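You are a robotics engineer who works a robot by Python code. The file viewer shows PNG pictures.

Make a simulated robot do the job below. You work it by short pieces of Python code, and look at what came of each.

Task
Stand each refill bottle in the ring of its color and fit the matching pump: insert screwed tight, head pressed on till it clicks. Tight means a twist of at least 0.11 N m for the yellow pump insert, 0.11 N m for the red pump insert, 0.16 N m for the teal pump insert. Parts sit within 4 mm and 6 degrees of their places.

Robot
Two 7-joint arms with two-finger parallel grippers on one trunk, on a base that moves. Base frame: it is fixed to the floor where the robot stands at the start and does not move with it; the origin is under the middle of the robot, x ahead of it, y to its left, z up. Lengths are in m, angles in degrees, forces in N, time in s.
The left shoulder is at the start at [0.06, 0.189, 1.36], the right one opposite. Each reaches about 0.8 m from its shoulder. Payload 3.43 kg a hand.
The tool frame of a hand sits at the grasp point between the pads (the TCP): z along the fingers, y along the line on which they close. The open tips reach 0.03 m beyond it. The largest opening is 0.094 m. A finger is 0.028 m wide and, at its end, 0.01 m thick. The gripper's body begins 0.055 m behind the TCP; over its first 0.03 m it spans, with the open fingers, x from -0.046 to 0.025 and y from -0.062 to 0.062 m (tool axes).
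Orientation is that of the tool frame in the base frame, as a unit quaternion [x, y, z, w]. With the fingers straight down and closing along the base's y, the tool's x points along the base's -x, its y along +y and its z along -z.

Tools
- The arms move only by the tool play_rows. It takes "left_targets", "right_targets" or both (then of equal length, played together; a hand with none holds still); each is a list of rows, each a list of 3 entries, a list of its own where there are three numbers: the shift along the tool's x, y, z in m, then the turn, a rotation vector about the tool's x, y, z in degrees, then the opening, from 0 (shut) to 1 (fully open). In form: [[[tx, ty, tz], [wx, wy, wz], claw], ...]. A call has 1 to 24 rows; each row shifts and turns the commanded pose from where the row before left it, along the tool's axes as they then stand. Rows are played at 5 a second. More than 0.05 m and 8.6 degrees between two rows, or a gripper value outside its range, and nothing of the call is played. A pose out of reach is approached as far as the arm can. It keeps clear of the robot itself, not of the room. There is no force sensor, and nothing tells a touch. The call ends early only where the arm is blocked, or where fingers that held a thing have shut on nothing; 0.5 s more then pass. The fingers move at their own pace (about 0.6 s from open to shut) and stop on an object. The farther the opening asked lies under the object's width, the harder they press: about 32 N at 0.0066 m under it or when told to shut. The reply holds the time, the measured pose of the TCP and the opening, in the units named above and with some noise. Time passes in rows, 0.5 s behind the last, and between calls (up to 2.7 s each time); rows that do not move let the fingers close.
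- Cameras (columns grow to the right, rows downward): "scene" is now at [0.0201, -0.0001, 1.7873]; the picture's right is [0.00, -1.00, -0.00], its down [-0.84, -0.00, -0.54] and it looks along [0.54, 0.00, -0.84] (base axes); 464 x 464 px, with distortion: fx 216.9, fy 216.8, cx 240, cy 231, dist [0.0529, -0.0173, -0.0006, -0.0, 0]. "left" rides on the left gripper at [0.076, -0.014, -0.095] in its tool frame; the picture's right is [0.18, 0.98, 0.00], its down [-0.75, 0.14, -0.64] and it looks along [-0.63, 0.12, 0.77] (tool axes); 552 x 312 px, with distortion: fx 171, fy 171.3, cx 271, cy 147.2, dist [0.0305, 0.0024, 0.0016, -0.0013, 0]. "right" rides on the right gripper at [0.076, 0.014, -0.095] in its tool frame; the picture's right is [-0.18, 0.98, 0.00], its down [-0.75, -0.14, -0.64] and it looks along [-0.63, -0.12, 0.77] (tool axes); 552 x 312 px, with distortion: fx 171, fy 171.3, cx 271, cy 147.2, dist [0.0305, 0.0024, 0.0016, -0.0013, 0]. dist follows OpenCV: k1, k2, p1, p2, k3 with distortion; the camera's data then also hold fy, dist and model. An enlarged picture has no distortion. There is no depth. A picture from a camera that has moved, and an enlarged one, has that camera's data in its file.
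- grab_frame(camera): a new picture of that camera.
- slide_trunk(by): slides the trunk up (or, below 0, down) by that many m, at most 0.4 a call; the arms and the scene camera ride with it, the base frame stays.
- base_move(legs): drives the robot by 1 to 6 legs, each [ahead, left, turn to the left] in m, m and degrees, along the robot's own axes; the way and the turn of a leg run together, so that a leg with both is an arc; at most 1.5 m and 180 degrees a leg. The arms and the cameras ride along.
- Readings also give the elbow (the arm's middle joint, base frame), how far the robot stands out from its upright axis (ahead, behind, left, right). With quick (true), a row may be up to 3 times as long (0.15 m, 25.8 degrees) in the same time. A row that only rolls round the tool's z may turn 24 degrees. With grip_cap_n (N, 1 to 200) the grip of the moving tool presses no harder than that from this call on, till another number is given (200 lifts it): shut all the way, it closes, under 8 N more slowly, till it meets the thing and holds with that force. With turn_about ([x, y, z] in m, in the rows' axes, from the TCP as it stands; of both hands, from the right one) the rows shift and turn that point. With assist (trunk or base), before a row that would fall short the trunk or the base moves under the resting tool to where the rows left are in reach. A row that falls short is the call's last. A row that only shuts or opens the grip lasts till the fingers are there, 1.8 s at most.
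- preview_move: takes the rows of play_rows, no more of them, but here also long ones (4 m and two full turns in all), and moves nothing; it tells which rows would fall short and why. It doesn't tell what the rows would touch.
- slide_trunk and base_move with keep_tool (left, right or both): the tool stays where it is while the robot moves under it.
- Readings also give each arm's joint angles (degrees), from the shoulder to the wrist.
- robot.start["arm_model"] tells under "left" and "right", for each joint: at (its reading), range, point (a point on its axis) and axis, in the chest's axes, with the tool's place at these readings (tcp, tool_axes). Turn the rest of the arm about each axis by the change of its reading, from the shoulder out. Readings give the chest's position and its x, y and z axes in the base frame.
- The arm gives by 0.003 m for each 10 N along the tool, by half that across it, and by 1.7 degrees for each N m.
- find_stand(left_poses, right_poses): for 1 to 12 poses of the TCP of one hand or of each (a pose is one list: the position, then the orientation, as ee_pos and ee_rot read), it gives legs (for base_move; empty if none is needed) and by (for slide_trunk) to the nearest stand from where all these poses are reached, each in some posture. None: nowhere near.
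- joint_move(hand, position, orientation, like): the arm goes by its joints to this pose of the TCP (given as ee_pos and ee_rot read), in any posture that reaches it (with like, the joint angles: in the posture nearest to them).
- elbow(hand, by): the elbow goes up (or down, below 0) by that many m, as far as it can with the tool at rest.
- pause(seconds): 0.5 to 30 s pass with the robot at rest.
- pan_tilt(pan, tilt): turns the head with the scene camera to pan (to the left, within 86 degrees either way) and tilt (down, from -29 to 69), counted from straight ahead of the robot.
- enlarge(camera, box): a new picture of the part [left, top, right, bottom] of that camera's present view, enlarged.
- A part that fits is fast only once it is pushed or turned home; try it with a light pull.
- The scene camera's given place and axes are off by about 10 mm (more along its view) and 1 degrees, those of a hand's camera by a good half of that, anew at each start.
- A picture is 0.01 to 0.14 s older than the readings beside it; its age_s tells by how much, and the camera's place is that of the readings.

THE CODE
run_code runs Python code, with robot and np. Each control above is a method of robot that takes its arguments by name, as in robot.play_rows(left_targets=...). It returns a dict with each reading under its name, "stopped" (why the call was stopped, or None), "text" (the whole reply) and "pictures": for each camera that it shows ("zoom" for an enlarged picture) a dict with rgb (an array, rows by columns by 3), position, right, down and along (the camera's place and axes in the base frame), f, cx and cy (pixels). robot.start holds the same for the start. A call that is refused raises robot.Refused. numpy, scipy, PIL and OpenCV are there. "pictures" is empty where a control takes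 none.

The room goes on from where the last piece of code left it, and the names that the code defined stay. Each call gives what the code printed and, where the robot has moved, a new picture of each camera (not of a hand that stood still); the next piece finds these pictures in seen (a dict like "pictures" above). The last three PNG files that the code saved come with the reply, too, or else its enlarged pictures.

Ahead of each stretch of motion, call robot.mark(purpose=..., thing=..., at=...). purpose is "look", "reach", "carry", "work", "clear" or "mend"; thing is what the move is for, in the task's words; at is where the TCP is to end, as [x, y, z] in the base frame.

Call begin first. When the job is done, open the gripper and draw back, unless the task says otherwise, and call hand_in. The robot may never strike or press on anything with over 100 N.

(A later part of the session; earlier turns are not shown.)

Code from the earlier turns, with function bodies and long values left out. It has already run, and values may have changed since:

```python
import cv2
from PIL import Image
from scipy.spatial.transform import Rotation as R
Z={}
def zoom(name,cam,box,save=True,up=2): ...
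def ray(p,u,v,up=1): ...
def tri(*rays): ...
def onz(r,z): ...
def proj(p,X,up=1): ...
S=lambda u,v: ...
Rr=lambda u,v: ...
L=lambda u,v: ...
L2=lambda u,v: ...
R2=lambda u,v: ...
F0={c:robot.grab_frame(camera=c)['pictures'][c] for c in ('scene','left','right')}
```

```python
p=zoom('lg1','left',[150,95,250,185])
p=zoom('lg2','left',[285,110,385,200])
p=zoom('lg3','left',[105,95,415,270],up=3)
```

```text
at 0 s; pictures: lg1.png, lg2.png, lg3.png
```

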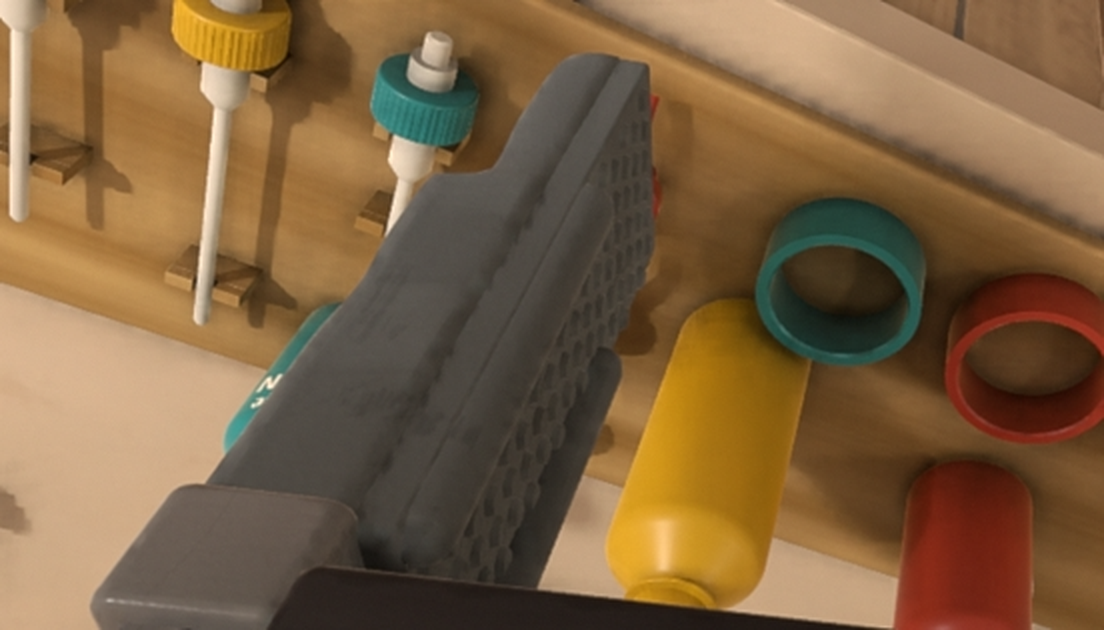

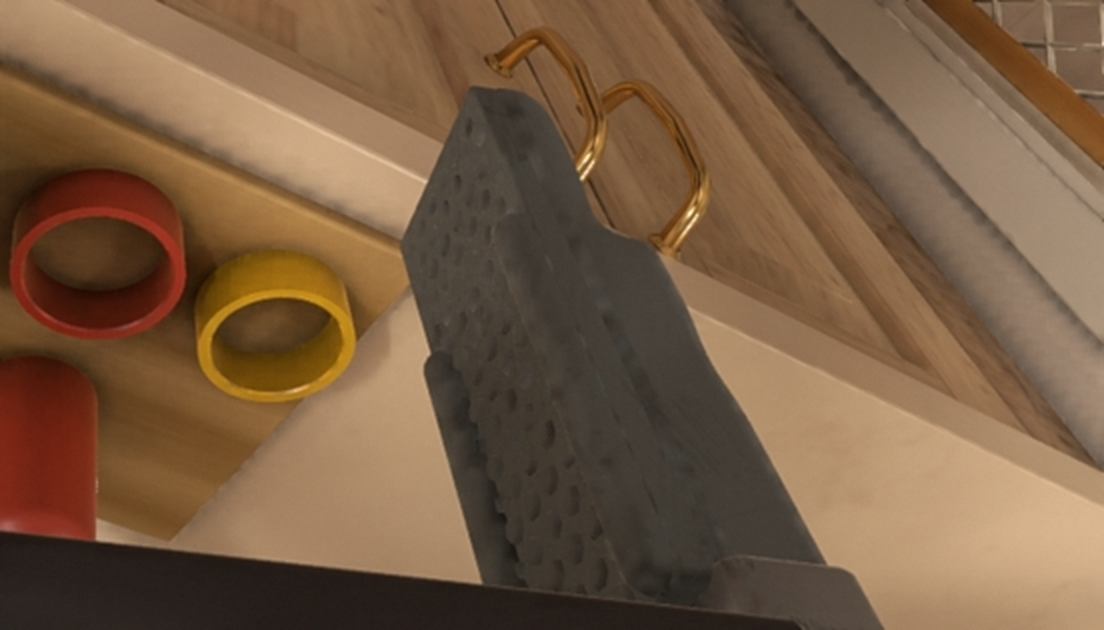

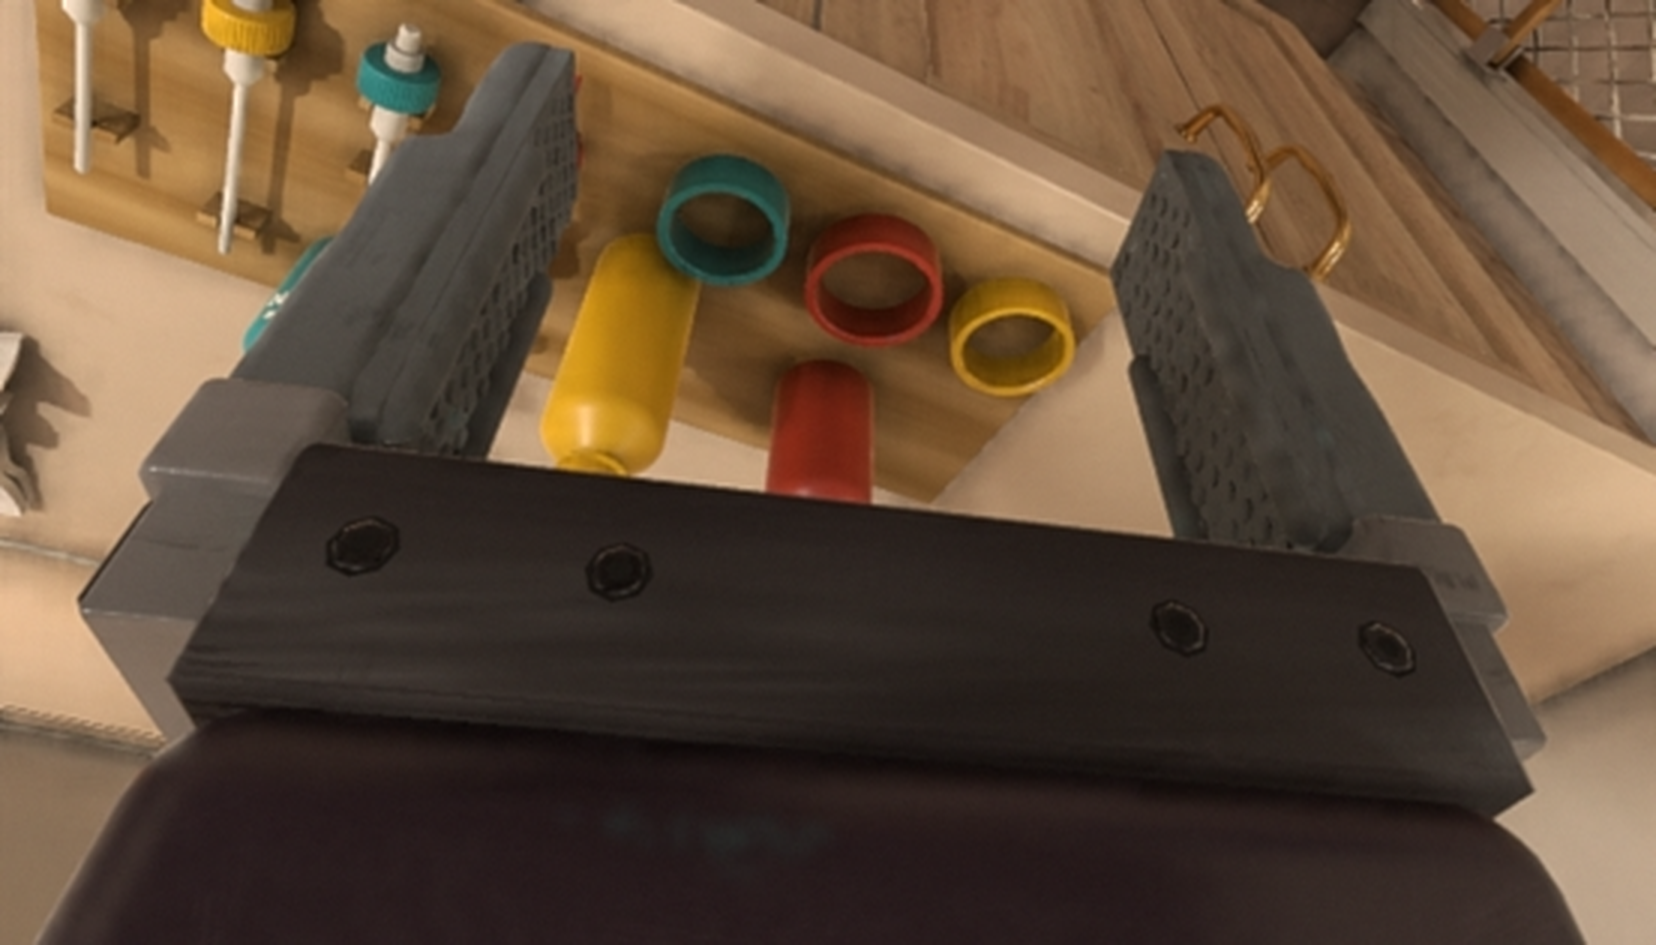

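```python
from scipy.optimize import least_squares
def mount(side):
    sg=1 if side=='left' else -1
    r_=np.array([sg*0.1837,0.983,0]); r_/=np.linalg.norm(r_)
    h=np.array([-r_[1],r_[0],0]); a=h*0.6409+np.array([0,0,0.7676]); a/=np.linalg.norm(a)
    d=np.cross(a,r_)
    return np.array([0.076,-sg*0.0142,-0.095]),np.c_[r_,d,a]
def camR(p):
    M=np.c_[p['right'],p['down'],p['along']]; U,_,V=np.linalg.svd(M); return U@V
def toolpose(p,side):
    t,M=mount(side); Rt=camR(p)@M.T; return np.array(p['position'])-Rt@t,Rt
CAM={}  # picture name -> camera
def camof(n):
    if n in CAM: return CAM[n]
    if n.startswith('f0'): return n[2:]
    return {'s':'scene','l':'left','r':'right'}[n[0]]
P={'c_scene':np.zeros(6),'c_left':np.zeros(6),'c_right':np.zeros(6)}
PRI={'c_scene':(np.zeros(6),np.array([.008,.008,.015,.015,.015,.015])),'c_left':(np.zeros(6),np.array([.005,.005,.008,.01,.01,.01])),'c_right':(np.zeros(6),np.array([.005,.005,.008,.01,.01,.01]))}
def nrm(n,uv,up):
    p=Z[n]; uv=(np.atleast_2d(np.array(uv,float))+0.5)/up-0.5
    if 'dist' in p:
        K=np.array([[p['f'],0,p['cx']],[0,p['fy'],p['cy']],[0,0,1]])
        xy=cv2.undistortPoints(uv[:,None,:],K,np.array(p['dist']))[:,0]
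    else: xy=(uv-[p['cx'],p['cy']])/p['f']
    d=np.c_[xy,np.ones(len(xy))]; return d/np.linalg.norm(d,axis=1)[:,None]
_cr={}
def cpose(n,P):
    p=Z[n]; c=P['c_'+camof(n)]
    k=id(p)
    if k not in _cr: _cr[k]=(camR(p),p)
    M=_cr[k][0]
    o=np.array(p['position'])+M@c[:3]; Mm=M@cv2.Rodrigues(c[3:].copy())[0]
    g=GRP.get(n)
    if g is not None and g in P:
        e=P[g]; o=o+e[:3]; Mm=cv2.Rodrigues(e[3:].copy())[0]@Mm
    return o,Mm
GRP={}
def rays(n,uv,up=2,PP=None):
    o,M=cpose(n,PP or P); return o,nrm(n,uv,up)@M.T
def cray(n,u,v,up=2):
    o,d=rays(n,[u,v],up); return o,d[0]
def cpic(n):
    o,M=cpose(n,P); q=dict(Z[n]); q.update(position=o,right=M[:,0],down=M[:,1],along=M[:,2]); return q
OBS=[]
def o_pt(n,uv,fn,up=2,sig=0.0015,tag=None):
    d=nrm(n,uv,up)[0]; e1=np.cross(d,[0,1,0]);e1/=np.linalg.norm(e1);e2=np.cross(d,e1)
    if isinstance(fn,str):
        key=fn; fn=lambda P:P[key]; tag=tag or key
    def f(P):
        o,M=cpose(n,P); v=M.T@(fn(P)-o); v=v/np.linalg.norm(v); return np.array([v@e1,v@e2])/sig
    OBS.append((n,tag,f))
def o_tool(n,uv,fn,up=2,sig=0.002,tag='tool'):
    side=camof(n); d=nrm(n,uv,up)[0]; e1=np.cross(d,[0,1,0]);e1/=np.linalg.norm(e1);e2=np.cross(d,e1); t,M0=mount(side)
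    def f(P):
        c=P['c_'+side]; o=t+M0@c[:3]; M=M0@cv2.Rodrigues(c[3:].copy())[0]; v=M.T@(fn(P)-o); v=v/np.linalg.norm(v); return np.array([v@e1,v@e2])/sig
    OBS.append((n,tag,f))
def o_circ(n,uvs,fn,up=2,sig=0.0015,tag=None):  # fn -> x,y,z,r
    d0=nrm(n,uvs,up)
    def f(P):
        o,M=cpose(n,P); d=d0@M.T; x,y,z,r=fn(P); t=(z-o[2])/d[:,2]; X=o+d*t[:,None]
        w=X[:,:2]-[x,y]; rr=np.linalg.norm(w,axis=1); nn=np.c_[w/rr[:,None],np.zeros(len(w))]
        tg=np.cross([0,0,1],nn); m=np.cross(d,tg); m/=np.linalg.norm(m,axis=1)[:,None]
        return (rr-r)*np.abs((m*nn).sum(1))/np.abs(t)/sig
    OBS.append((n,tag,f))
def o_cyl(n,uvs,fn,up=2,sig=0.0015,tag=None):  # fn -> x,y,r
    d0=nrm(n,uvs,up)
    def f(P):
        o,M=cpose(n,P); d=d0@M.T; x,y,r=fn(P); w=np.array([x,y])-o[:2]; h=np.linalg.norm(d[:,:2],axis=1)
        dist=np.abs(d[:,0]*w[1]-d[:,1]*w[0])/h; t=np.linalg.norm(w)/h
        return (dist-r)/t/sig
    OBS.append((n,tag,f))
def solve(free=None,show=True,obs=None):
    keys=[k for k in P if free is None or k in free]; obs=obs or OBS
    sz=[len(P[k]) for k in keys]; ix=np.r_[0,np.cumsum(sz)]
    def un(x):
        Q=dict(P)
        for i,k in enumerate(keys): Q[k]=x[ix[i]:ix[i+1]]
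        return Q
    def F(x):
        Q=un(x); return np.concatenate([f(Q) for _,_,f in obs]+[(Q[k]-PRI[k][0])/PRI[k][1] for k in keys if k in PRI])
    x0=np.concatenate([P[k] for k in keys]).astype(float)
    r=least_squares(F,x0,loss='soft_l1',f_scale=1.5,x_scale=0.01,diff_step=None,max_nfev=60)
    P.update(un(r.x)); C=np.linalg.pinv(r.jac.T@r.jac); sd=np.sqrt(np.diag(C))
    if show:
        for i,k in enumerate(keys):
            if show is True or k in show: print(k,P[k].round(4),'+-',(sd[ix[i]:ix[i+1]]*1000).round(1))
        print('rms',np.sqrt(np.mean(r.fun**2)))
        for n,t,f in obs:
            e=f(P)
            if np.abs(e).max()>2.5: print('  big',n,t,e.round(1))
np.set_printoptions(suppress=True,linewidth=160)
def par(k,v,sd=None):
    P[k]=np.array(v,float)
    if sd is not None: PRI[k]=(np.array(v,float),np.array(sd,float)*np.ones(len(v)))
par('tip',[0.013,0.047,0.030],[0.002,0.0003,0.0005]); par('scr',[0.025,0.025,0.042,-0.062],[0.003,.02,.02,.02]); par('plc',[0.025,0.05,-0.075],[0.001,.02,.02])
T=lambda sx,sy:(lambda P:P['tip']*[sx,sy,1])
o_tool('rg1',(506,87),T(1,-1));o_tool('rg1',(597,278),T(-1,-1));o_tool('rg2',(422,78),T(1,1));o_tool('rg2',(409,305),T(-1,1))
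o_tool('lg1',(648,64),T(1,-1));o_tool('lg1',(654,246),T(-1,-1),sig=0.004);o_tool('lg2',(472,87),T(1,1));o_tool('lg2',(401,243),T(-1,1))
SC=lambda i,sy:(lambda P:np.array([P['scr'][0],sy*P['scr'][i],P['scr'][3]]))
for n,pts in (('rg3',[(246,610),(462,589),(1058,531),(1338,505)]),('lg3',[(363,545),(619,572),(1180,627),(1387,647)])):
    for uv,fn in zip(pts,[SC(2,-1),SC(1,-1),SC(1,1),SC(2,1)]): o_tool(n,uv,fn,up=3,sig=0.003)
for n,pts in (('rg3',[(54,774),(1597,661)]),('lg3',[(169,680),(1533,791)])):
    for uv,sy in zip(pts,(-1,1)): o_tool(n,uv,(lambda P,sy=sy:P['plc']*[1,sy,1]),up=3,sig=0.003)
par('zt',[0.905],[0.05]); par('zi',[0.925],[0.05])
def ptz(k,xy,zk):
    par(k,xy); return lambda P:np.r_[P[k],P[zk]]
pts={'stemR':([('l2',326,154),('r1',167,55)],'zi'),'stemY':([('l2',522,240),('r1',437,89)],'zi'),'stemT':([('l2',703,314),('r1',698,114),('s1',647,734)],'zi'),
'tubeR':([('l2',322,475),('r1',129,502)],'zi'),'tubeY':([('l2',488,570),('r1',338,570),('s1',904,423)],'zi'),'tubeT':([('r1',585,475),('s1',724,482)],'zi'),
'trFR':([('l2',282,526),('r1',28,577)],'zt'),'trNR':([('l2',257,52),('r3',180,146)],'zt'),'trNL':([('r2',941,240),('s4',127,496)],'zt'),'trFL':([('l1',724,604)],'zt')}
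for k,(ob,zk) in pts.items():
    fn=ptz(k,onz(cray(*ob[0]),P[zk][0])[:2],zk)
    for n,u,v in ob: o_pt(n,(u,v),fn,tag=k,sig=0.002 if zk=='zi' else 0.004)
par('zh',[0.93],[0.05])
for k,ob in {'hY':[('s1',537,466),('r1',856,455)],'hR':[('s1',487,605)],'hT':[('s1',583,338)]}.items():
    fn=ptz(k,onz(cray(*ob[0]),0.93)[:2],'zh')
    for n,u,v in ob: o_pt(n,(u,v),fn,tag=k)
# scene camera sees the gripper's screws
for side,n,uvs in (('left','s4',[(590,582),(511,582),(318,579),(238,579)]),('right','s3',[(675,697),(598,696),(415,695),(338,695)])):
    tp,Rt=toolpose(Z['f0'+side],side)
    for uv,fn in zip(uvs,[SC(2,-1),SC(1,-1),SC(1,1),SC(2,1)]):
        o_pt(n,uv,(lambda P,fn=fn,tp=tp,Rt=Rt:tp+Rt@fn(P)),sig=0.002,tag='screw')
# rings (outer top edge)
par('zr',[0.945],[0.05])
for k,xy in (('gT',[0.55,0.05]),('gR',[0.57,0.12]),('gY',[0.59,0.2])): par(k,xy+[0.033,0.029])
RO=lambda k:(lambda P:(P[k][0],P[k][1],P['zr'][0],P[k][2])); RI=lambda k:(lambda P:(P[k][0],P[k][1],P['zr'][0],P[k][3])); RB=lambda k:(lambda P:(P[k][0],P[k][1],P['zt'][0],P[k][2]))
o_circ('l1',[(288,168),(398,255),(496,182),(385,92)],RO('gT'),tag='gT');o_circ('l1',[(305,168),(397,240),(481,180),(386,106)],RI('gT'),tag='gTi')
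o_circ('l1',[(525,266),(640,353),(746,272),(632,187)],RO('gR'),tag='gR');o_circ('l1',[(541,266),(640,339),(731,272),(632,200)],RI('gR'),tag='gRi')
o_circ('l1',[(759,365),(855,432),(956,357),(860,291)],RO('gY'),tag='gY');o_circ('l1',[(775,364),(855,419),(942,357),(860,302)],RI('gY'),tag='gYi')
o_circ('l1',[(398,46)],RB('gT'));o_circ('l1',[(632,140)],RB('gR'));o_circ('l1',[(858,242)],RB('gY'))
o_circ('r2',[(863,382),(800,340),(690,515),(790,478),(680,372)],RO('gY'),tag='gY');o_circ('r2',[(571,355),(490,299),(545,412)],RO('gR'),tag='gR')
o_circ('r2',[(720,279)],RB('gY'));o_circ('r2',[(430,239)],RB('gR'))
o_circ('s1',[(275,469),(355,540),(330,487),(325,593)],RO('gT'),tag='gTs')
solve()
```

```text
c_scene [ 0.0156  0.0053  0.0196 -0.0082  0.0016 -0.0046] +- [2.1 3.5 2.4 5.2 3.  3.1]
c_left [ 0.0021 -0.0035 -0.0102 -0.011   0.0024  0.0011] +- [0.4 0.8 1.1 4.7 2.6 1.8]
c_right [ 0.0009  0.002   0.0112 -0.0007  0.0114 -0.0053] +- [0.3 0.7 1.  4.8 2.4 1.7]
tip [0.0133 0.0472 0.03  ] +- [0.2 0.3 0.5]
scr [ 0.0234  0.0214  0.039  -0.0625] +- [0.7 0.3 0.4 1. ]
plc [ 0.0233  0.0461 -0.0727] +- [0.8 0.6 1. ]
zt [0.9173] +- [3.5]
zi [0.935] +- [3.]
stemR [ 0.4274 -0.2137] +- [2.  1.2]
stemY [ 0.4465 -0.1568] +- [2.2 0.9]
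stemT [ 0.4638 -0.0994] +- [2.3 0.8]
tubeR [ 0.5648 -0.2584] +- [3.3 1.8]
tubeY [ 0.604  -0.2061] +- [3.5 1.4]
tubeT [ 0.5767 -0.1334] +- [3.4 1.2]
trFR [ 0.6111 -0.3025] +- [4.2 2.9]
trNR [ 0.4039 -0.2372] +- [2.3 2. ]
trNL [0.5593 0.2588] +- [4.1 3.6]
trFL [0.7679 0.1945] +- [6.9 3.6]
zh [0.9349] +- [4.8]
hY [ 0.5823 -0.061 ] +- [4.8 1.3]
hR [ 0.5198 -0.0414] +- [3.9 1.7]
hT [ 0.6443 -0.0808] +- [4.9 2. ]
zr [0.942] +- [3.2]
gT [0.5444 0.0402 0.0315 0.0264] +- [2.8 0.9 0.4 0.5]
gR [0.5698 0.1203 0.0355 0.0304] +- [3.1 1.3 0.5 0.5]
gY [0.5962 0.2021 0.0335 0.0282] +- [3.4 2.  0.5 0.5]
rms 0.43931660465540023
at 0 s; pictures: none, as the robot has not moved
```

```python
par('bY',[0.61,0.02,0.027,1.07,0.013]);par('bT',[0.63,-0.15,0.025,1.03,0.013]);par('bR',[0.7,0.1,0.029,1.05,0.013],[1,1,1,.02,.001])
BC=lambda k:(lambda P:P[k][:3]); BN=lambda k:(lambda P:(P[k][0],P[k][1],P[k][3],P[k][4])); BB=lambda k:(lambda P:(P[k][0],P[k][1],P['zt'][0]+0.002,P[k][2]-0.0005))
o_circ('s1',[(333,219),(406,220),(369,192),(370,248)],BN('bY'),tag='bYn');o_cyl('s1',[(296,300),(304,460),(446,290),(443,460)],BC('bY'),tag='bY');o_circ('s1',[(375,519)],BB('bY'))
o_cyl('l1',[(193,218),(106,470),(355,255),(303,500)],BC('bY'),tag='bY');o_circ('l1',[(255,172)],BB('bY'))
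o_circ('s1',[(756,249),(826,252),(791,223),(790,277)],BN('bT'),tag='bTn');o_cyl('s1',[(712,305),(698,400),(845,325),(826,415)],BC('bT'),tag='bT');o_circ('s1',[(762,457)],BB('bT'))
o_cyl('r1',[(443,560),(447,625),(616,545),(625,620)],BC('bT'),tag='bT');o_circ('r1',[(535,491)],BB('bT'))
o_cyl('l1',[(477,425),(462,580),(634,435),(633,595)],BC('bR'),tag='bR');o_circ('l1',[(555,375)],BB('bR'));o_cyl('s1',[(178,185),(191,305)],BC('bR'),tag='bR')
solve(show=['bY','bT','bR','zt','zi','zh','zr','gT','gR','gY'])
yaw=np.degrees(np.arctan2(*(P['trNL']-P['trNR']))); print('yaw',-yaw)
U=np.array([np.cos(np.radians(yaw)),-np.sin(np.radians(yaw)),0]);V=np.array([-U[1],U[0],0]);W=np.array([0,0,1.])
uv=lambda X:np.array([np.dot(X[:2],U[:2]),np.dot(X[:2],V[:2])]).round(4)
for k in ['stemR','stemY','stemT','tubeR','tubeY','tubeT','trNR','trNL','trFR','hR','hY','hT','gT','gR','gY','bT','bY','bR']: print(k,uv(P[k]))
zi=P['zi'][0]
# red insert widths
for nm,a,b in (('collar',(90,160),(230,160)),('boss',(132,108),(196,108)),('stem',(148,70),(186,70)),('body',(123,235),(182,235)),('tube',(130,360),(151,360))):
    A,B=onz(cray('r1',*a),zi),onz(cray('r1',*b),zi); print(nm,np.linalg.norm(A-B).round(4),uv((A+B)/2))
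for nm,a in (('collar top face',(162,124)),('boss top',(164,92)),('body end',(148,272))): print(nm,uv(onz(cray('r1',*a),zi)))
print('collar upper edges',uv(onz(cray('r1',160,162),zi+0.017)),uv(onz(cray('r1',158,217),zi+0.017)))
print('counter edge',[uv(onz(cray('r3',*a),P['zt'][0]-0.012)) for a in ((400,2),(965,80))])
print('kettle base front',onz(cray('s2',555,354),0.905),onz(cray('s2',464,280),0.92),onz(cray('s2',650,280),0.92))
```

```text
zt [0.9165] +- [3.3]
zi [0.9342] +- [2.8]
zh [0.934] +- [4.5]
zr [0.9412] +- [3.1]
gT [0.5455 0.0404 0.0315 0.0265] +- [2.7 0.8 0.4 0.5]
gR [0.571  0.1207 0.0356 0.0305] +- [3.  1.2 0.5 0.5]
gY [0.5975 0.2028 0.0336 0.0283] +- [3.2 1.8 0.5 0.5]
bY [0.5951 0.0026 0.027  1.0695 0.0126] +- [3.3 0.8 0.4 3.6 0.8]
bT [ 0.624  -0.1521  0.0254  1.0184  0.0128] +- [3.5 1.  0.4 3.9 0.8]
bR [0.6728 0.1087 0.0293 1.05   0.013 ] +- [ 4.1  1.3  0.5 20.   1. ]
rms 0.42069741162165913
yaw -17.41258504586219
stemR [ 0.4725 -0.0761]
stemY [ 0.4737 -0.016 ]
stemT [0.473  0.0442]
tubeR [ 0.6174 -0.0777]
tubeY [ 0.6393 -0.0159]
tubeT [0.5914 0.0456]
trNR [ 0.4571 -0.1055]
trNL [0.4571 0.4154]
trFR [ 0.6751 -0.106 ]
hR [0.5093 0.1165]
hY [0.5751 0.1165]
hT [0.6402 0.1163]
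gT [0.5084 0.2018]
gR [0.5087 0.286 ]
gY [0.5094 0.3723]
bT [0.6409 0.0416]
bY [0.567  0.1805]
bR [0.6094 0.3051]
collar 0.0323 [ 0.5008 -0.076 ]
boss 0.0143 [ 0.4864 -0.0761]
stem 0.0083 [ 0.4762 -0.0761]
body 0.0141 [ 0.5232 -0.0764]
tube 0.0053 [ 0.5643 -0.0769]
collar top face [ 0.4908 -0.0762]
boss top [ 0.482  -0.0763]
body end [ 0.5348 -0.0768]
collar upper edges [ 0.489  -0.0755] [ 0.5042 -0.0751]
counter edge [array([ 0.4202, -0.0584]), array([0.4222, 0.0757])]
kettle base front [ 0.7991 -0.1254  0.905 ] [ 0.8813 -0.0383  0.92  ] [ 0.8832 -0.2215  0.92  ]
at 0 s; pictures: none, as the robot has not moved
```

```python
AM=robot.start['arm_model']
def fk(side,q,chest=(0,0,1.36),hd=0,pts=False):
    m=AM[side]; Rm=np.eye(3); t=np.zeros(3); out=[]
    for i in range(7):
        a=np.array(m['axis'][i]); a=a/np.linalg.norm(a); p=np.array(m['point'][i])
        out.append(Rm@p+t)
        Ri=cv2.Rodrigues(a*np.radians(q[i]-m['at'][i]))[0]
        t=t+Rm@(p-Ri@p); Rm=Rm@Ri
    H=R.from_euler('z',hd,degrees=True).as_matrix() if np.isscalar(hd) else hd
    pos=H@(Rm@np.array(m['tcp'])+t)+chest; Ro=H@Rm@np.array(m['tool_axes']).T
    if pts: return pos,Ro,[H@o+chest for o in out]
    return pos,Ro
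def ik(side,pos,Ro,q0,chest,hd):
    rg=np.array(AM[side]['range'],float); q0=np.clip(q0,rg[:,0]+.01,rg[:,1]-.01)
    def F(q):
        p,Rr_=fk(side,q,chest,hd); return np.r_[(p-pos)*1000,cv2.Rodrigues(Rr_@Ro.T)[0].ravel()*200,(q-q0)*0.003]
    r=least_squares(F,q0,bounds=(rg[:,0],rg[:,1]),max_nfev=60)
    return r.x.round(0),round(float(np.linalg.norm(r.fun[:6])),1)
def B(u,v,z): return u*U+v*V+z*W
def Rz(a): return R.from_euler('z',a,degrees=True).as_matrix()
def Ry(a): return R.from_euler('y',a,degrees=True).as_matrix()
def ori(head,pitch,roll=0): # heading from tray's u, pitch down from level; roll 0: camera below/behind
    return Rz(head-yaw)@Ry(90+pitch)@Rz(roll)
def test(bu,bv,hd,z):
    ch=B(bu,bv,z); print('stand',ch.round(3),hd)
    for nm,v in (('insR',-0.076),('insT',0.044)):
        print(' R',nm,ik('right',B(0.4735,v,0.934),ori(0,0),[0,60,40,100,0,-90,0],ch,hd))
    for nm,X in (('overY',B(.509,.372,1.25)),('atY',B(.509,.372,1.085)),('atT',B(.509,.202,1.03)),('headT',B(.64,.1165,0.955)),('botT',B(.641,.04,1.03))):
        print(' R',nm,ik('right',X,ori(0,90),[0,60,30,50,0,40,0],ch,hd))
    for nm,X,h in (('pickR',B(.597,.305,.99),0),('pickY',B(.555,.18,1.01),0),('ringY',B(.497,.372,1.01),0),('ringR',B(.497,.286,.99),0),('ringT',B(.497,.202,.965),0)):
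        print(' L',nm,ik('left',X,ori(h,8,180),[0,60,40,70,0,-70,165],ch,hd),ik('left',X,ori(h,8,180),[0,60,40,70,0,-70,-165],ch,hd))
test(0.03,0.22,0,1.30)
test(0.03,0.25,-17,1.30)
test(0.0,0.25,0,1.22)
```

```text
stand [0.094 0.201 1.3  ] 0
 R insR (array([  64.,   80.,   52.,   70.,  -49., -105.,  -16.]), 0.0)
 R insT (array([  24.,   74.,   73.,   59.,   -7., -115.,   -3.]), 0.0)
 R overY (array([-23.,  39., -12.,  92.,   0.,  55.,  41.]), 22.0)
 R atY (array([-23.,  42.,  23.,  69.,   0.,  46.,  41.]), 0.0)
 R atT (array([-4., 29., 42., 82.,  0., 28., 21.]), 0.0)
 R headT (array([11., 61., 29., 49.,  0., 41.,  7.]), 0.0)
 R botT (array([19., 51., 26., 59., -0., 44., -2.]), 0.0)
 L pickR (array([-35.,  61.,  68.,  27.,  20., -59., 172.]), 0.0) (array([ -33.,   93.,  -12.,   96.,   13.,  -78., -172.]), 31.6)
 L pickY (array([-54.,  69.,  33.,  63.,  39., -70., 170.]), 0.0) (array([ -52.,   89.,  -12.,   98.,   30.,  -78., -172.]), 40.0)
 L ringY (array([-30.,  36.,  95.,  38.,  15., -71., 172.]), 19.4) (array([ -29.,   89.,  -12.,  122.,   13., -100., -172.]), 15.2)
 L ringR (array([-44.,  45.,  95.,  24.,  29., -68., 172.]), 0.9) (array([ -44.,   92.,  -12.,  113.,   27.,  -94., -172.]), 7.8)
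 L ringT (array([-57.,  64.,  62.,  42.,  41., -73., 172.]), 0.0) (array([ -56.,   96.,  -12.,  101.,   37.,  -86., -172.]), 19.1)
stand [0.103 0.23  1.3  ] -17
 R insR (array([  38.,   85.,   37.,   76.,  -39., -104.,  -11.]), 0.0)
 R insT (array([   6.,   84.,   44.,   78.,   -6., -115.,   -3.]), 0.0)
 R overY (array([-36.,  44., -12.,  85.,   0.,  55.,  36.]), 33.2)
 R atY (array([-36.,  52.,  16.,  59.,   0.,  53.,  36.]), 0.0)
 R atT (array([-18.,  36.,  40.,  69.,   0.,  36.,  18.]), 0.0)
 R headT (array([-5., 79., 12., 34.,  0., 54.,  6.]), 0.0)
 R botT (array([ 3., 68.,  8., 48.,  0., 55., -2.]), 0.0)
 L pickR (array([-24.,  52.,  81.,  28.,  26., -65., 172.]), 0.0) (array([ -24.,   92.,  -12.,  106.,   23.,  -87., -172.]), 20.7)
 L pickY (array([-45.,  63.,  43.,  64.,  46., -74., 172.]), 0.0) (array([ -44.,   89.,  -12.,  105.,   40.,  -83., -172.]), 29.1)
 L ringY (array([-20.,  32.,  95.,  52.,  22., -81., 172.]), 28.1) (array([ -19.,   71.,   27.,  108.,   19., -106., -172.]), 0.0)
 L ringR (array([-38.,  42.,  95.,  35.,  40., -75., 172.]), 9.8) (array([ -37.,   67.,   37.,   90.,   36.,  -94., -171.]), 0.0)
 L ringT (array([-49.,  58.,  72.,  39.,  51., -75., 172.]), 0.0) (array([ -49.,   96.,  -12.,  105.,   48.,  -88., -172.]), 5.1)
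stand [0.075 0.239 1.22 ] 0
 R insR (array([  64.,   66.,   43.,   91.,  -48., -103.,  -14.]), 0.0)
 R insT (array([  33.,   53.,   72.,   78.,  -17., -112.,   -7.]), 0.0)
 R overY (array([-18.,  31., -12.,  93.,   0.,  55.,  36.]), 52.3)
 R atY (array([-18.,  40.,  10.,  75.,   0.,  55.,  36.]), 0.0)
 R atT (array([ 1., 33., 16., 96.,  0., 36., 16.]), 0.0)
 R headT (array([14., 57., 24., 48., -0., 52.,  3.]), 0.0)
 R botT (array([ 23.,  64., -12.,  73.,  -0.,  55.,  -5.]), 0.3)
 L pickR (array([-37.,  58.,  37.,  64.,  22., -62., 172.]), 0.0) (array([ -34.,   81.,  -12.,   99.,   13.,  -70., -172.]), 39.7)
 L pickY (array([-55.,  58.,  33.,  62.,  43., -62., 162.]), 0.0) (array([ -51.,   78.,  -12.,  101.,   27.,  -71., -172.]), 56.1)
 L ringY (array([-33.,  17.,  95.,  48.,  19., -62., 172.]), 6.6) (array([ -33.,   74.,  -12.,  127.,   15.,  -91., -172.]), 20.3)
 L ringR (array([-46.,  34.,  73.,  56.,  31., -68., 172.]), 0.0) (array([ -46.,   78.,  -12.,  119.,   27.,  -87., -172.]), 21.7)
 L ringT (array([-57.,  60.,  36.,  72.,  42., -72., 172.]), 0.0) (array([ -56.,   83.,  -12.,  107.,   35.,  -81., -172.]), 35.2)
at 0 s; pictures: none, as the robot has not moved
```

```python
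def margin(side,pos,Ro,ch,hd):
    # closed form scan over forearm angle
    H=Rz(hd); p=H.T@(pos-ch); Rl=H.T@Ro; w=p-0.205*Rl[:,2]; sh=np.array([0.0585,0.1888 if side=='left' else -0.1888,0])
    d=w-sh; a=np.arctan2(d[1],d[0]); rr=np.hypot(d[0],d[1]); e=np.array([np.cos(a),np.sin(a),0]); best=(-99,None)
    for ph in np.radians(np.arange(80,230,2)):
        # forearm direction angle ph from up
        fx,fz=np.sin(ph),np.cos(ph)
        ex=rr-(FA[0]*fx+FA[1]*fz); ez=d[2]-(FA[0]*fz-FA[1]*fx)
        D=np.hypot(ex,ez); c=(D*D-L1*L1-L2_*L2_)/(2*L1*L2_)
        if abs(c)>1: continue
        b=np.arccos(c); t1=np.arctan2(ex,ez)-np.arctan2(L2_*np.sin(b),L1+L2_*np.cos(b))
        q2=np.degrees(t1); q3=np.degrees(b)-OF; q4=np.degrees(ph)-q2-q3
        f=e*fx+W*fz; ang=np.degrees(np.arccos(np.clip(f@Rl[:,2],-1,1))); n=e*fz-W*fx
        q6=ang if n@Rl[:,2]>0 else -ang
        m=min(q2+18,155-q2,np.degrees(b)-10,95-q3,q4-2,147-q4,q6+115,55-q6,129-abs(np.degrees(a)))
        if m>best[0]: best=(round(m),np.round([np.degrees(a),q2,q3,q4,q6]))
    return best
m=AM['left'];pp=np.array(m['point']);L1=np.linalg.norm(pp[2]-pp[1]);L2_=np.linalg.norm(pp[3]-pp[2])
an=lambda v:np.degrees(np.arctan2(np.hypot(v[0],v[1]),v[2]))
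OF=an(pp[3]-pp[2])-14.37-14.41; ph=np.radians(14.37+14.41+123.8); v=pp[5]-pp[3]; vx,vz=np.hypot(v[0],v[1]),v[2]
FA=(vx*np.sin(ph)+vz*np.cos(ph),vx*np.cos(ph)-vz*np.sin(ph)); print(L1,L2_,OF,FA)
poses=[('right',B(0.4735,-.076,0.934),ori(0,0)),('right',B(0.4735,.044,0.934),ori(0,0)),('right',B(0.46,.044,0.97),ori(0,0)),('right',B(.509,.372,1.25),ori(0,90)),('right',B(.64,.1165,1.0),ori(0,90)),('right',B(.641,.04,1.09),ori(0,90)),
('left',B(.609,.305,1.12),ori(0,90)),('left',B(.567,.18,1.15),ori(0,90)),('left',B(.44,.372,1.01),ori(0,15)),('left',B(.44,.202,.985),ori(0,15))]
res=[]
for bu in (0.0,0.03,0.06,0.09,0.12):
  for bv in (0.15,0.2,0.25,0.3,0.35):
    for hd in (-30,-17,0,15):
      for z in (1.36,1.41):
        ms=[margin(s_,p_,o_,B(bu,bv,z),hd)[0] for s_,p_,o_ in poses]; res.append((min(ms),bu,bv,hd,z,ms))
res.sort(key=lambda x:-x[0])
for r_ in res[:20]: print(r_)
```

```text
0.15882323507597998 0.16243007726403383 12.267042687137444 (np.float64(0.27038215626088197), np.float64(-0.034974270195616386))
(12, 0.12, 0.3, -17, 1.41, [23, 15, 13, 13, 27, 22, 19, 12, 26, 40])
(11, 0.12, 0.35, -30, 1.41, [27, 20, 19, 11, 17, 11, 23, 13, 34, 40])
(8, 0.12, 0.25, -17, 1.41, [21, 11, 8, 9, 25, 23, 23, 17, 17, 38])
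(7, 0.09, 0.3, -17, 1.41, [24, 16, 15, 11, 20, 17, 15, 7, 24, 41])
(7, 0.12, 0.25, 0, 1.41, [23, 13, 13, 17, 37, 31, 11, 7, 19, 39])
(7, 0.12, 0.3, -30, 1.41, [24, 16, 15, 7, 17, 13, 27, 19, 29, 40])
(7, 0.12, 0.3, -17, 1.36, [23, 12, 9, 7, 25, 19, 15, 7, 24, 40])
(5, 0.09, 0.2, 0, 1.41, [19, 9, 5, 9, 29, 27, 7, 7, 18, 36])
(5, 0.09, 0.25, -17, 1.41, [21, 13, 11, 5, 19, 17, 17, 13, 17, 38])
(5, 0.12, 0.15, 0, 1.41, [16, 15, 16, 5, 33, 31, 15, 15, 14, 29])
(5, 0.12, 0.35, -30, 1.36, [26, 19, 15, 5, 15, 9, 19, 9, 34, 40])
(5, 0.12, 0.35, -17, 1.41, [26, 19, 19, 17, 27, 20, 15, 5, 31, 40])
(4, 0.09, 0.35, -30, 1.41, [28, 22, 20, 8, 7, 4, 19, 9, 31, 41])
(4, 0.12, 0.2, 0, 1.41, [21, 6, 4, 11, 35, 31, 14, 11, 15, 35])
(3, 0.09, 0.15, 0, 1.41, [14, 13, 12, 3, 27, 27, 9, 11, 18, 31])
(3, 0.09, 0.3, -30, 1.41, [25, 19, 18, 3, 7, 7, 23, 15, 24, 40])
(3, 0.09, 0.3, -17, 1.36, [24, 14, 10, 3, 19, 13, 11, 3, 23, 40])
(3, 0.12, 0.2, -17, 1.41, [16, 12, 9, 3, 25, 23, 25, 21, 7, 34])
(3, 0.12, 0.25, -30, 1.41, [21, 15, 13, 3, 15, 15, 29, 25, 21, 38])
(3, 0.12, 0.25, 0, 1.36, [22, 10, 11, 9, 35, 27, 7, 3, 18, 37])
at 0 s; pictures: none, as the robot has not moved
```

```python
robot.mark(purpose='reach',thing='refill bottles',at=[float(x) for x in B(0.443,0.349,1.257)])
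r=robot.slide_trunk(by=0.05); print(r['text'])
r=robot.base_move(legs=[[0.142,0.255,-17.4]]); print(r['text']); last=r
```

```text
time_s: 1.2
left_ee_pos: [0.3402, 0.0776, 1.2573]
left_ee_rot: [0.0, 1.0, 0.001, -0.002]
left_finger_gap: 0.0939
left_joint angles: [-21.6, 14.4, 14.2, 123.8, 0.0, 27.6, 21.6]
left_elbow: [0.197, 0.1347, 1.6866]
right_ee_pos: [0.3116, -0.1614, 1.2028]
right_ee_rot: [0.0, 1.0, 0.0, -0.001]
right_finger_gap: 0.0939
right_joint angles: [-6.3, 11.4, 28.0, 128.0, 0.1, 12.6, 6.2]
right_elbow: [0.2181, -0.1719, 1.6686]
trunk travel left (down, up): [-0.982, 0.008]
robot x, y, heading: [-0.0019, -0.0025, 0.0]
stands out: [0.395, 0.23, 0.273, 0.262]
chest position: [0.0022, -0.0012, 1.408]
chest axes: [[1.0, 0.0, -0.0015], [0.0, 1.0, 0.0003], [0.0015, -0.0003, 1.0]]
head pan, tilt: [0.2, 57.0]
time_s: 3.4
left_ee_pos: [0.5228, 0.2041, 1.2573]
left_ee_rot: [0.146, 0.989, 0.001, -0.002]
left_finger_gap: 0.0939
left_joint angles: [-21.6, 14.3, 14.2, 124.0, 0.0, 27.6, 21.5]
left_elbow: [0.4024, 0.3019, 1.6901]
right_ee_pos: [0.4237, -0.015, 1.2045]
right_ee_rot: [0.146, 0.989, 0.001, 0.0]
right_finger_gap: 0.0939
right_joint angles: [-6.3, 11.3, 28.0, 128.2, 0.0, 12.6, 6.3]
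right_elbow: [0.3325, 0.0021, 1.6658]
trunk travel left (down, up): [-0.982, 0.008]
robot x, y, heading: [0.1755, 0.2316, -16.9]
stands out: [0.392, 0.244, 0.271, 0.265]
chest position: [0.1735, 0.2281, 1.409]
chest axes: [[0.9573, -0.289, 0.0002], [0.289, 0.9573, 0.0024], [-0.0009, -0.0022, 1.0]]
head pan, tilt: [0.2, 57.0]
at 3 s; pictures: scene, right, left
```

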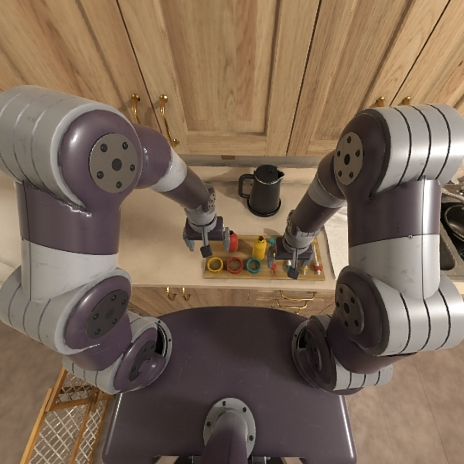

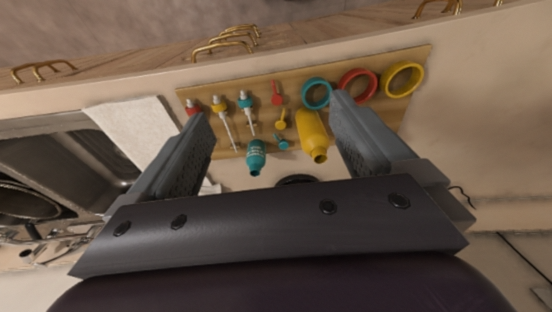

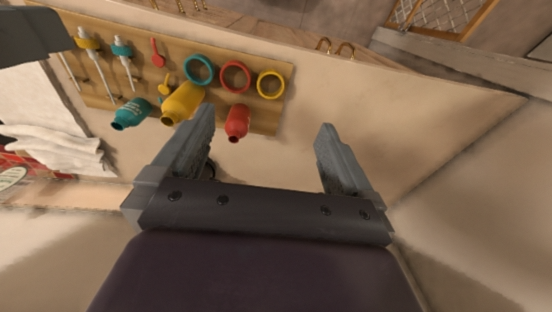

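```python
def circ(x,y,z,r,n=48): 
    a=np.linspace(0,2*np.pi,n,endpoint=False); return np.c_[x+r*np.cos(a),y+r*np.sin(a),np.full(n,z)]
def over(n,ptsets,up=2,name=None):
    im=np.array(Image.fromarray(Z[n]['rgb']).resize((Z[n]['rgb'].shape[1]*up,Z[n]['rgb'].shape[0]*up),Image.LANCZOS)); q=cpic(n)
    for X in ptsets:
        for u,v in proj(q,X,up):
            if abs(u)<5000 and abs(v)<5000: cv2.circle(im,(int(round(u*16)),int(round(v*16))),16,(0,0,255),-1,cv2.LINE_AA,4)
    Image.fromarray(im).save((name or n)+'.png')
zoom('l4','left',[175,48,295,150]);zoom('r4','right',[295,55,430,125]);zoom('s5','scene',[200,212,278,290])
```

```text
at 3 s; pictures: l4.png, r4.png, s5.png
```

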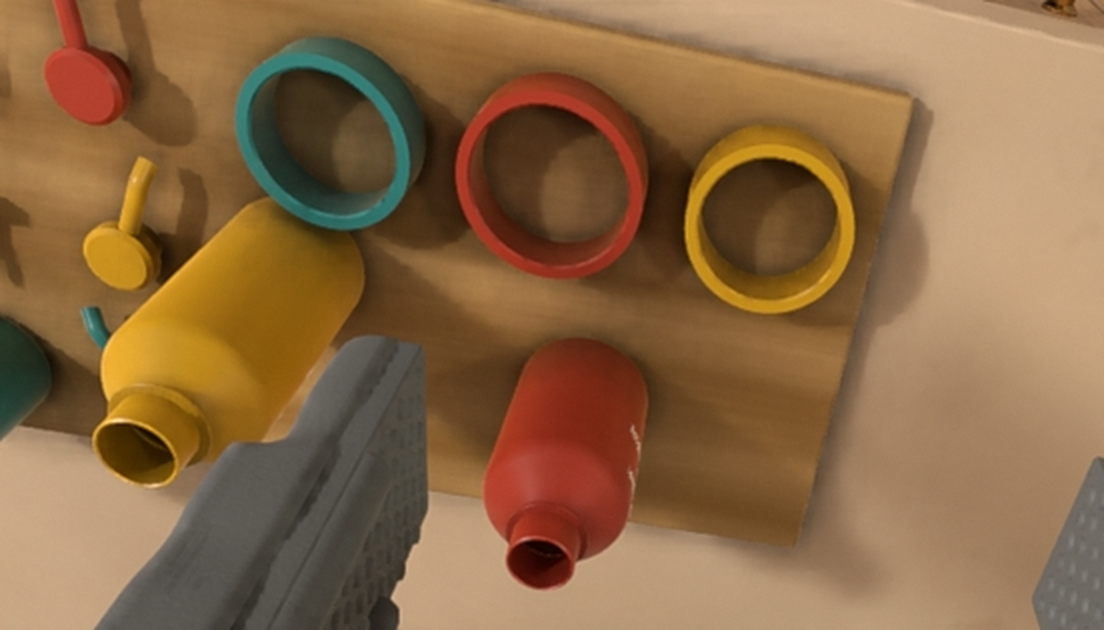

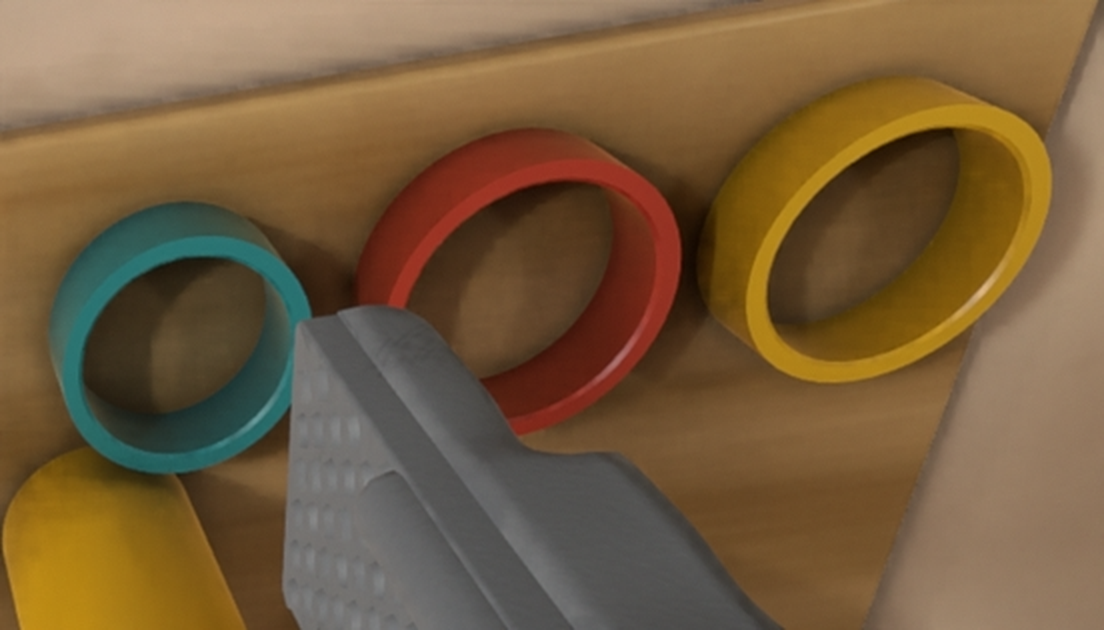

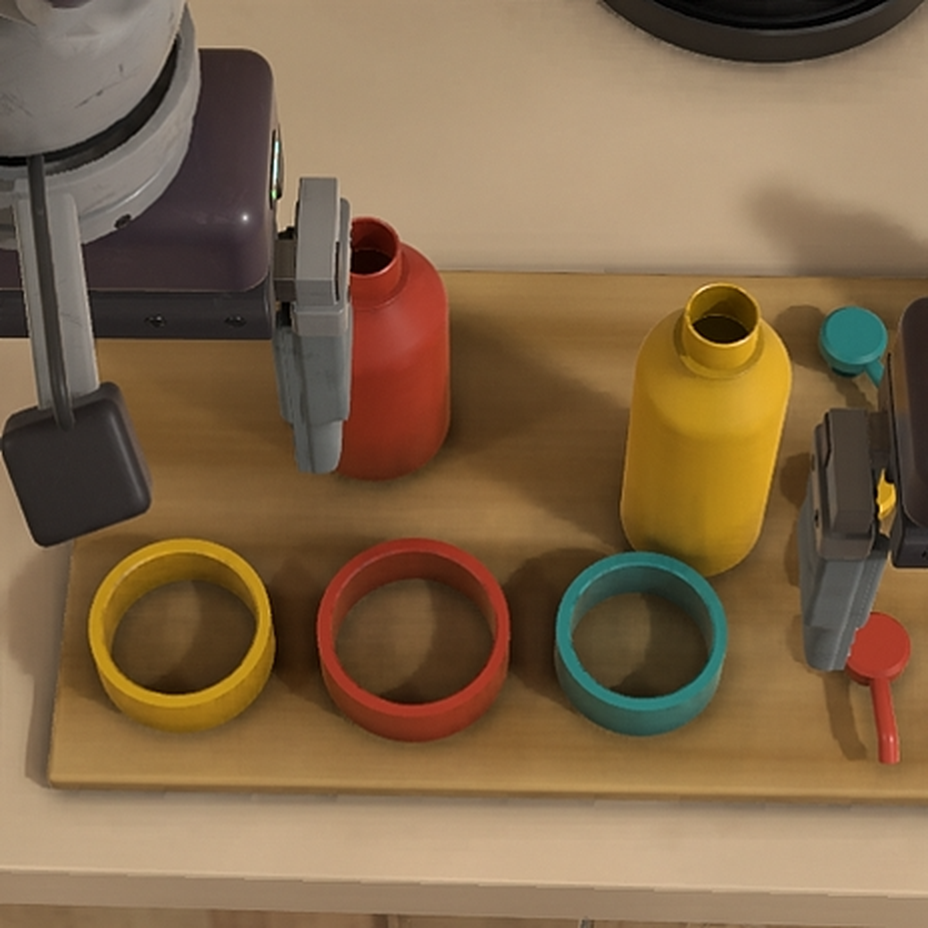

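```python
zoom('l5','left',[70,22,210,135]);zoom('r5','right',[180,72,300,135]);zoom('r6','right',[225,105,340,180])
```

```text
at 3 s; pictures: l5.png, r5.png, r6.png
```

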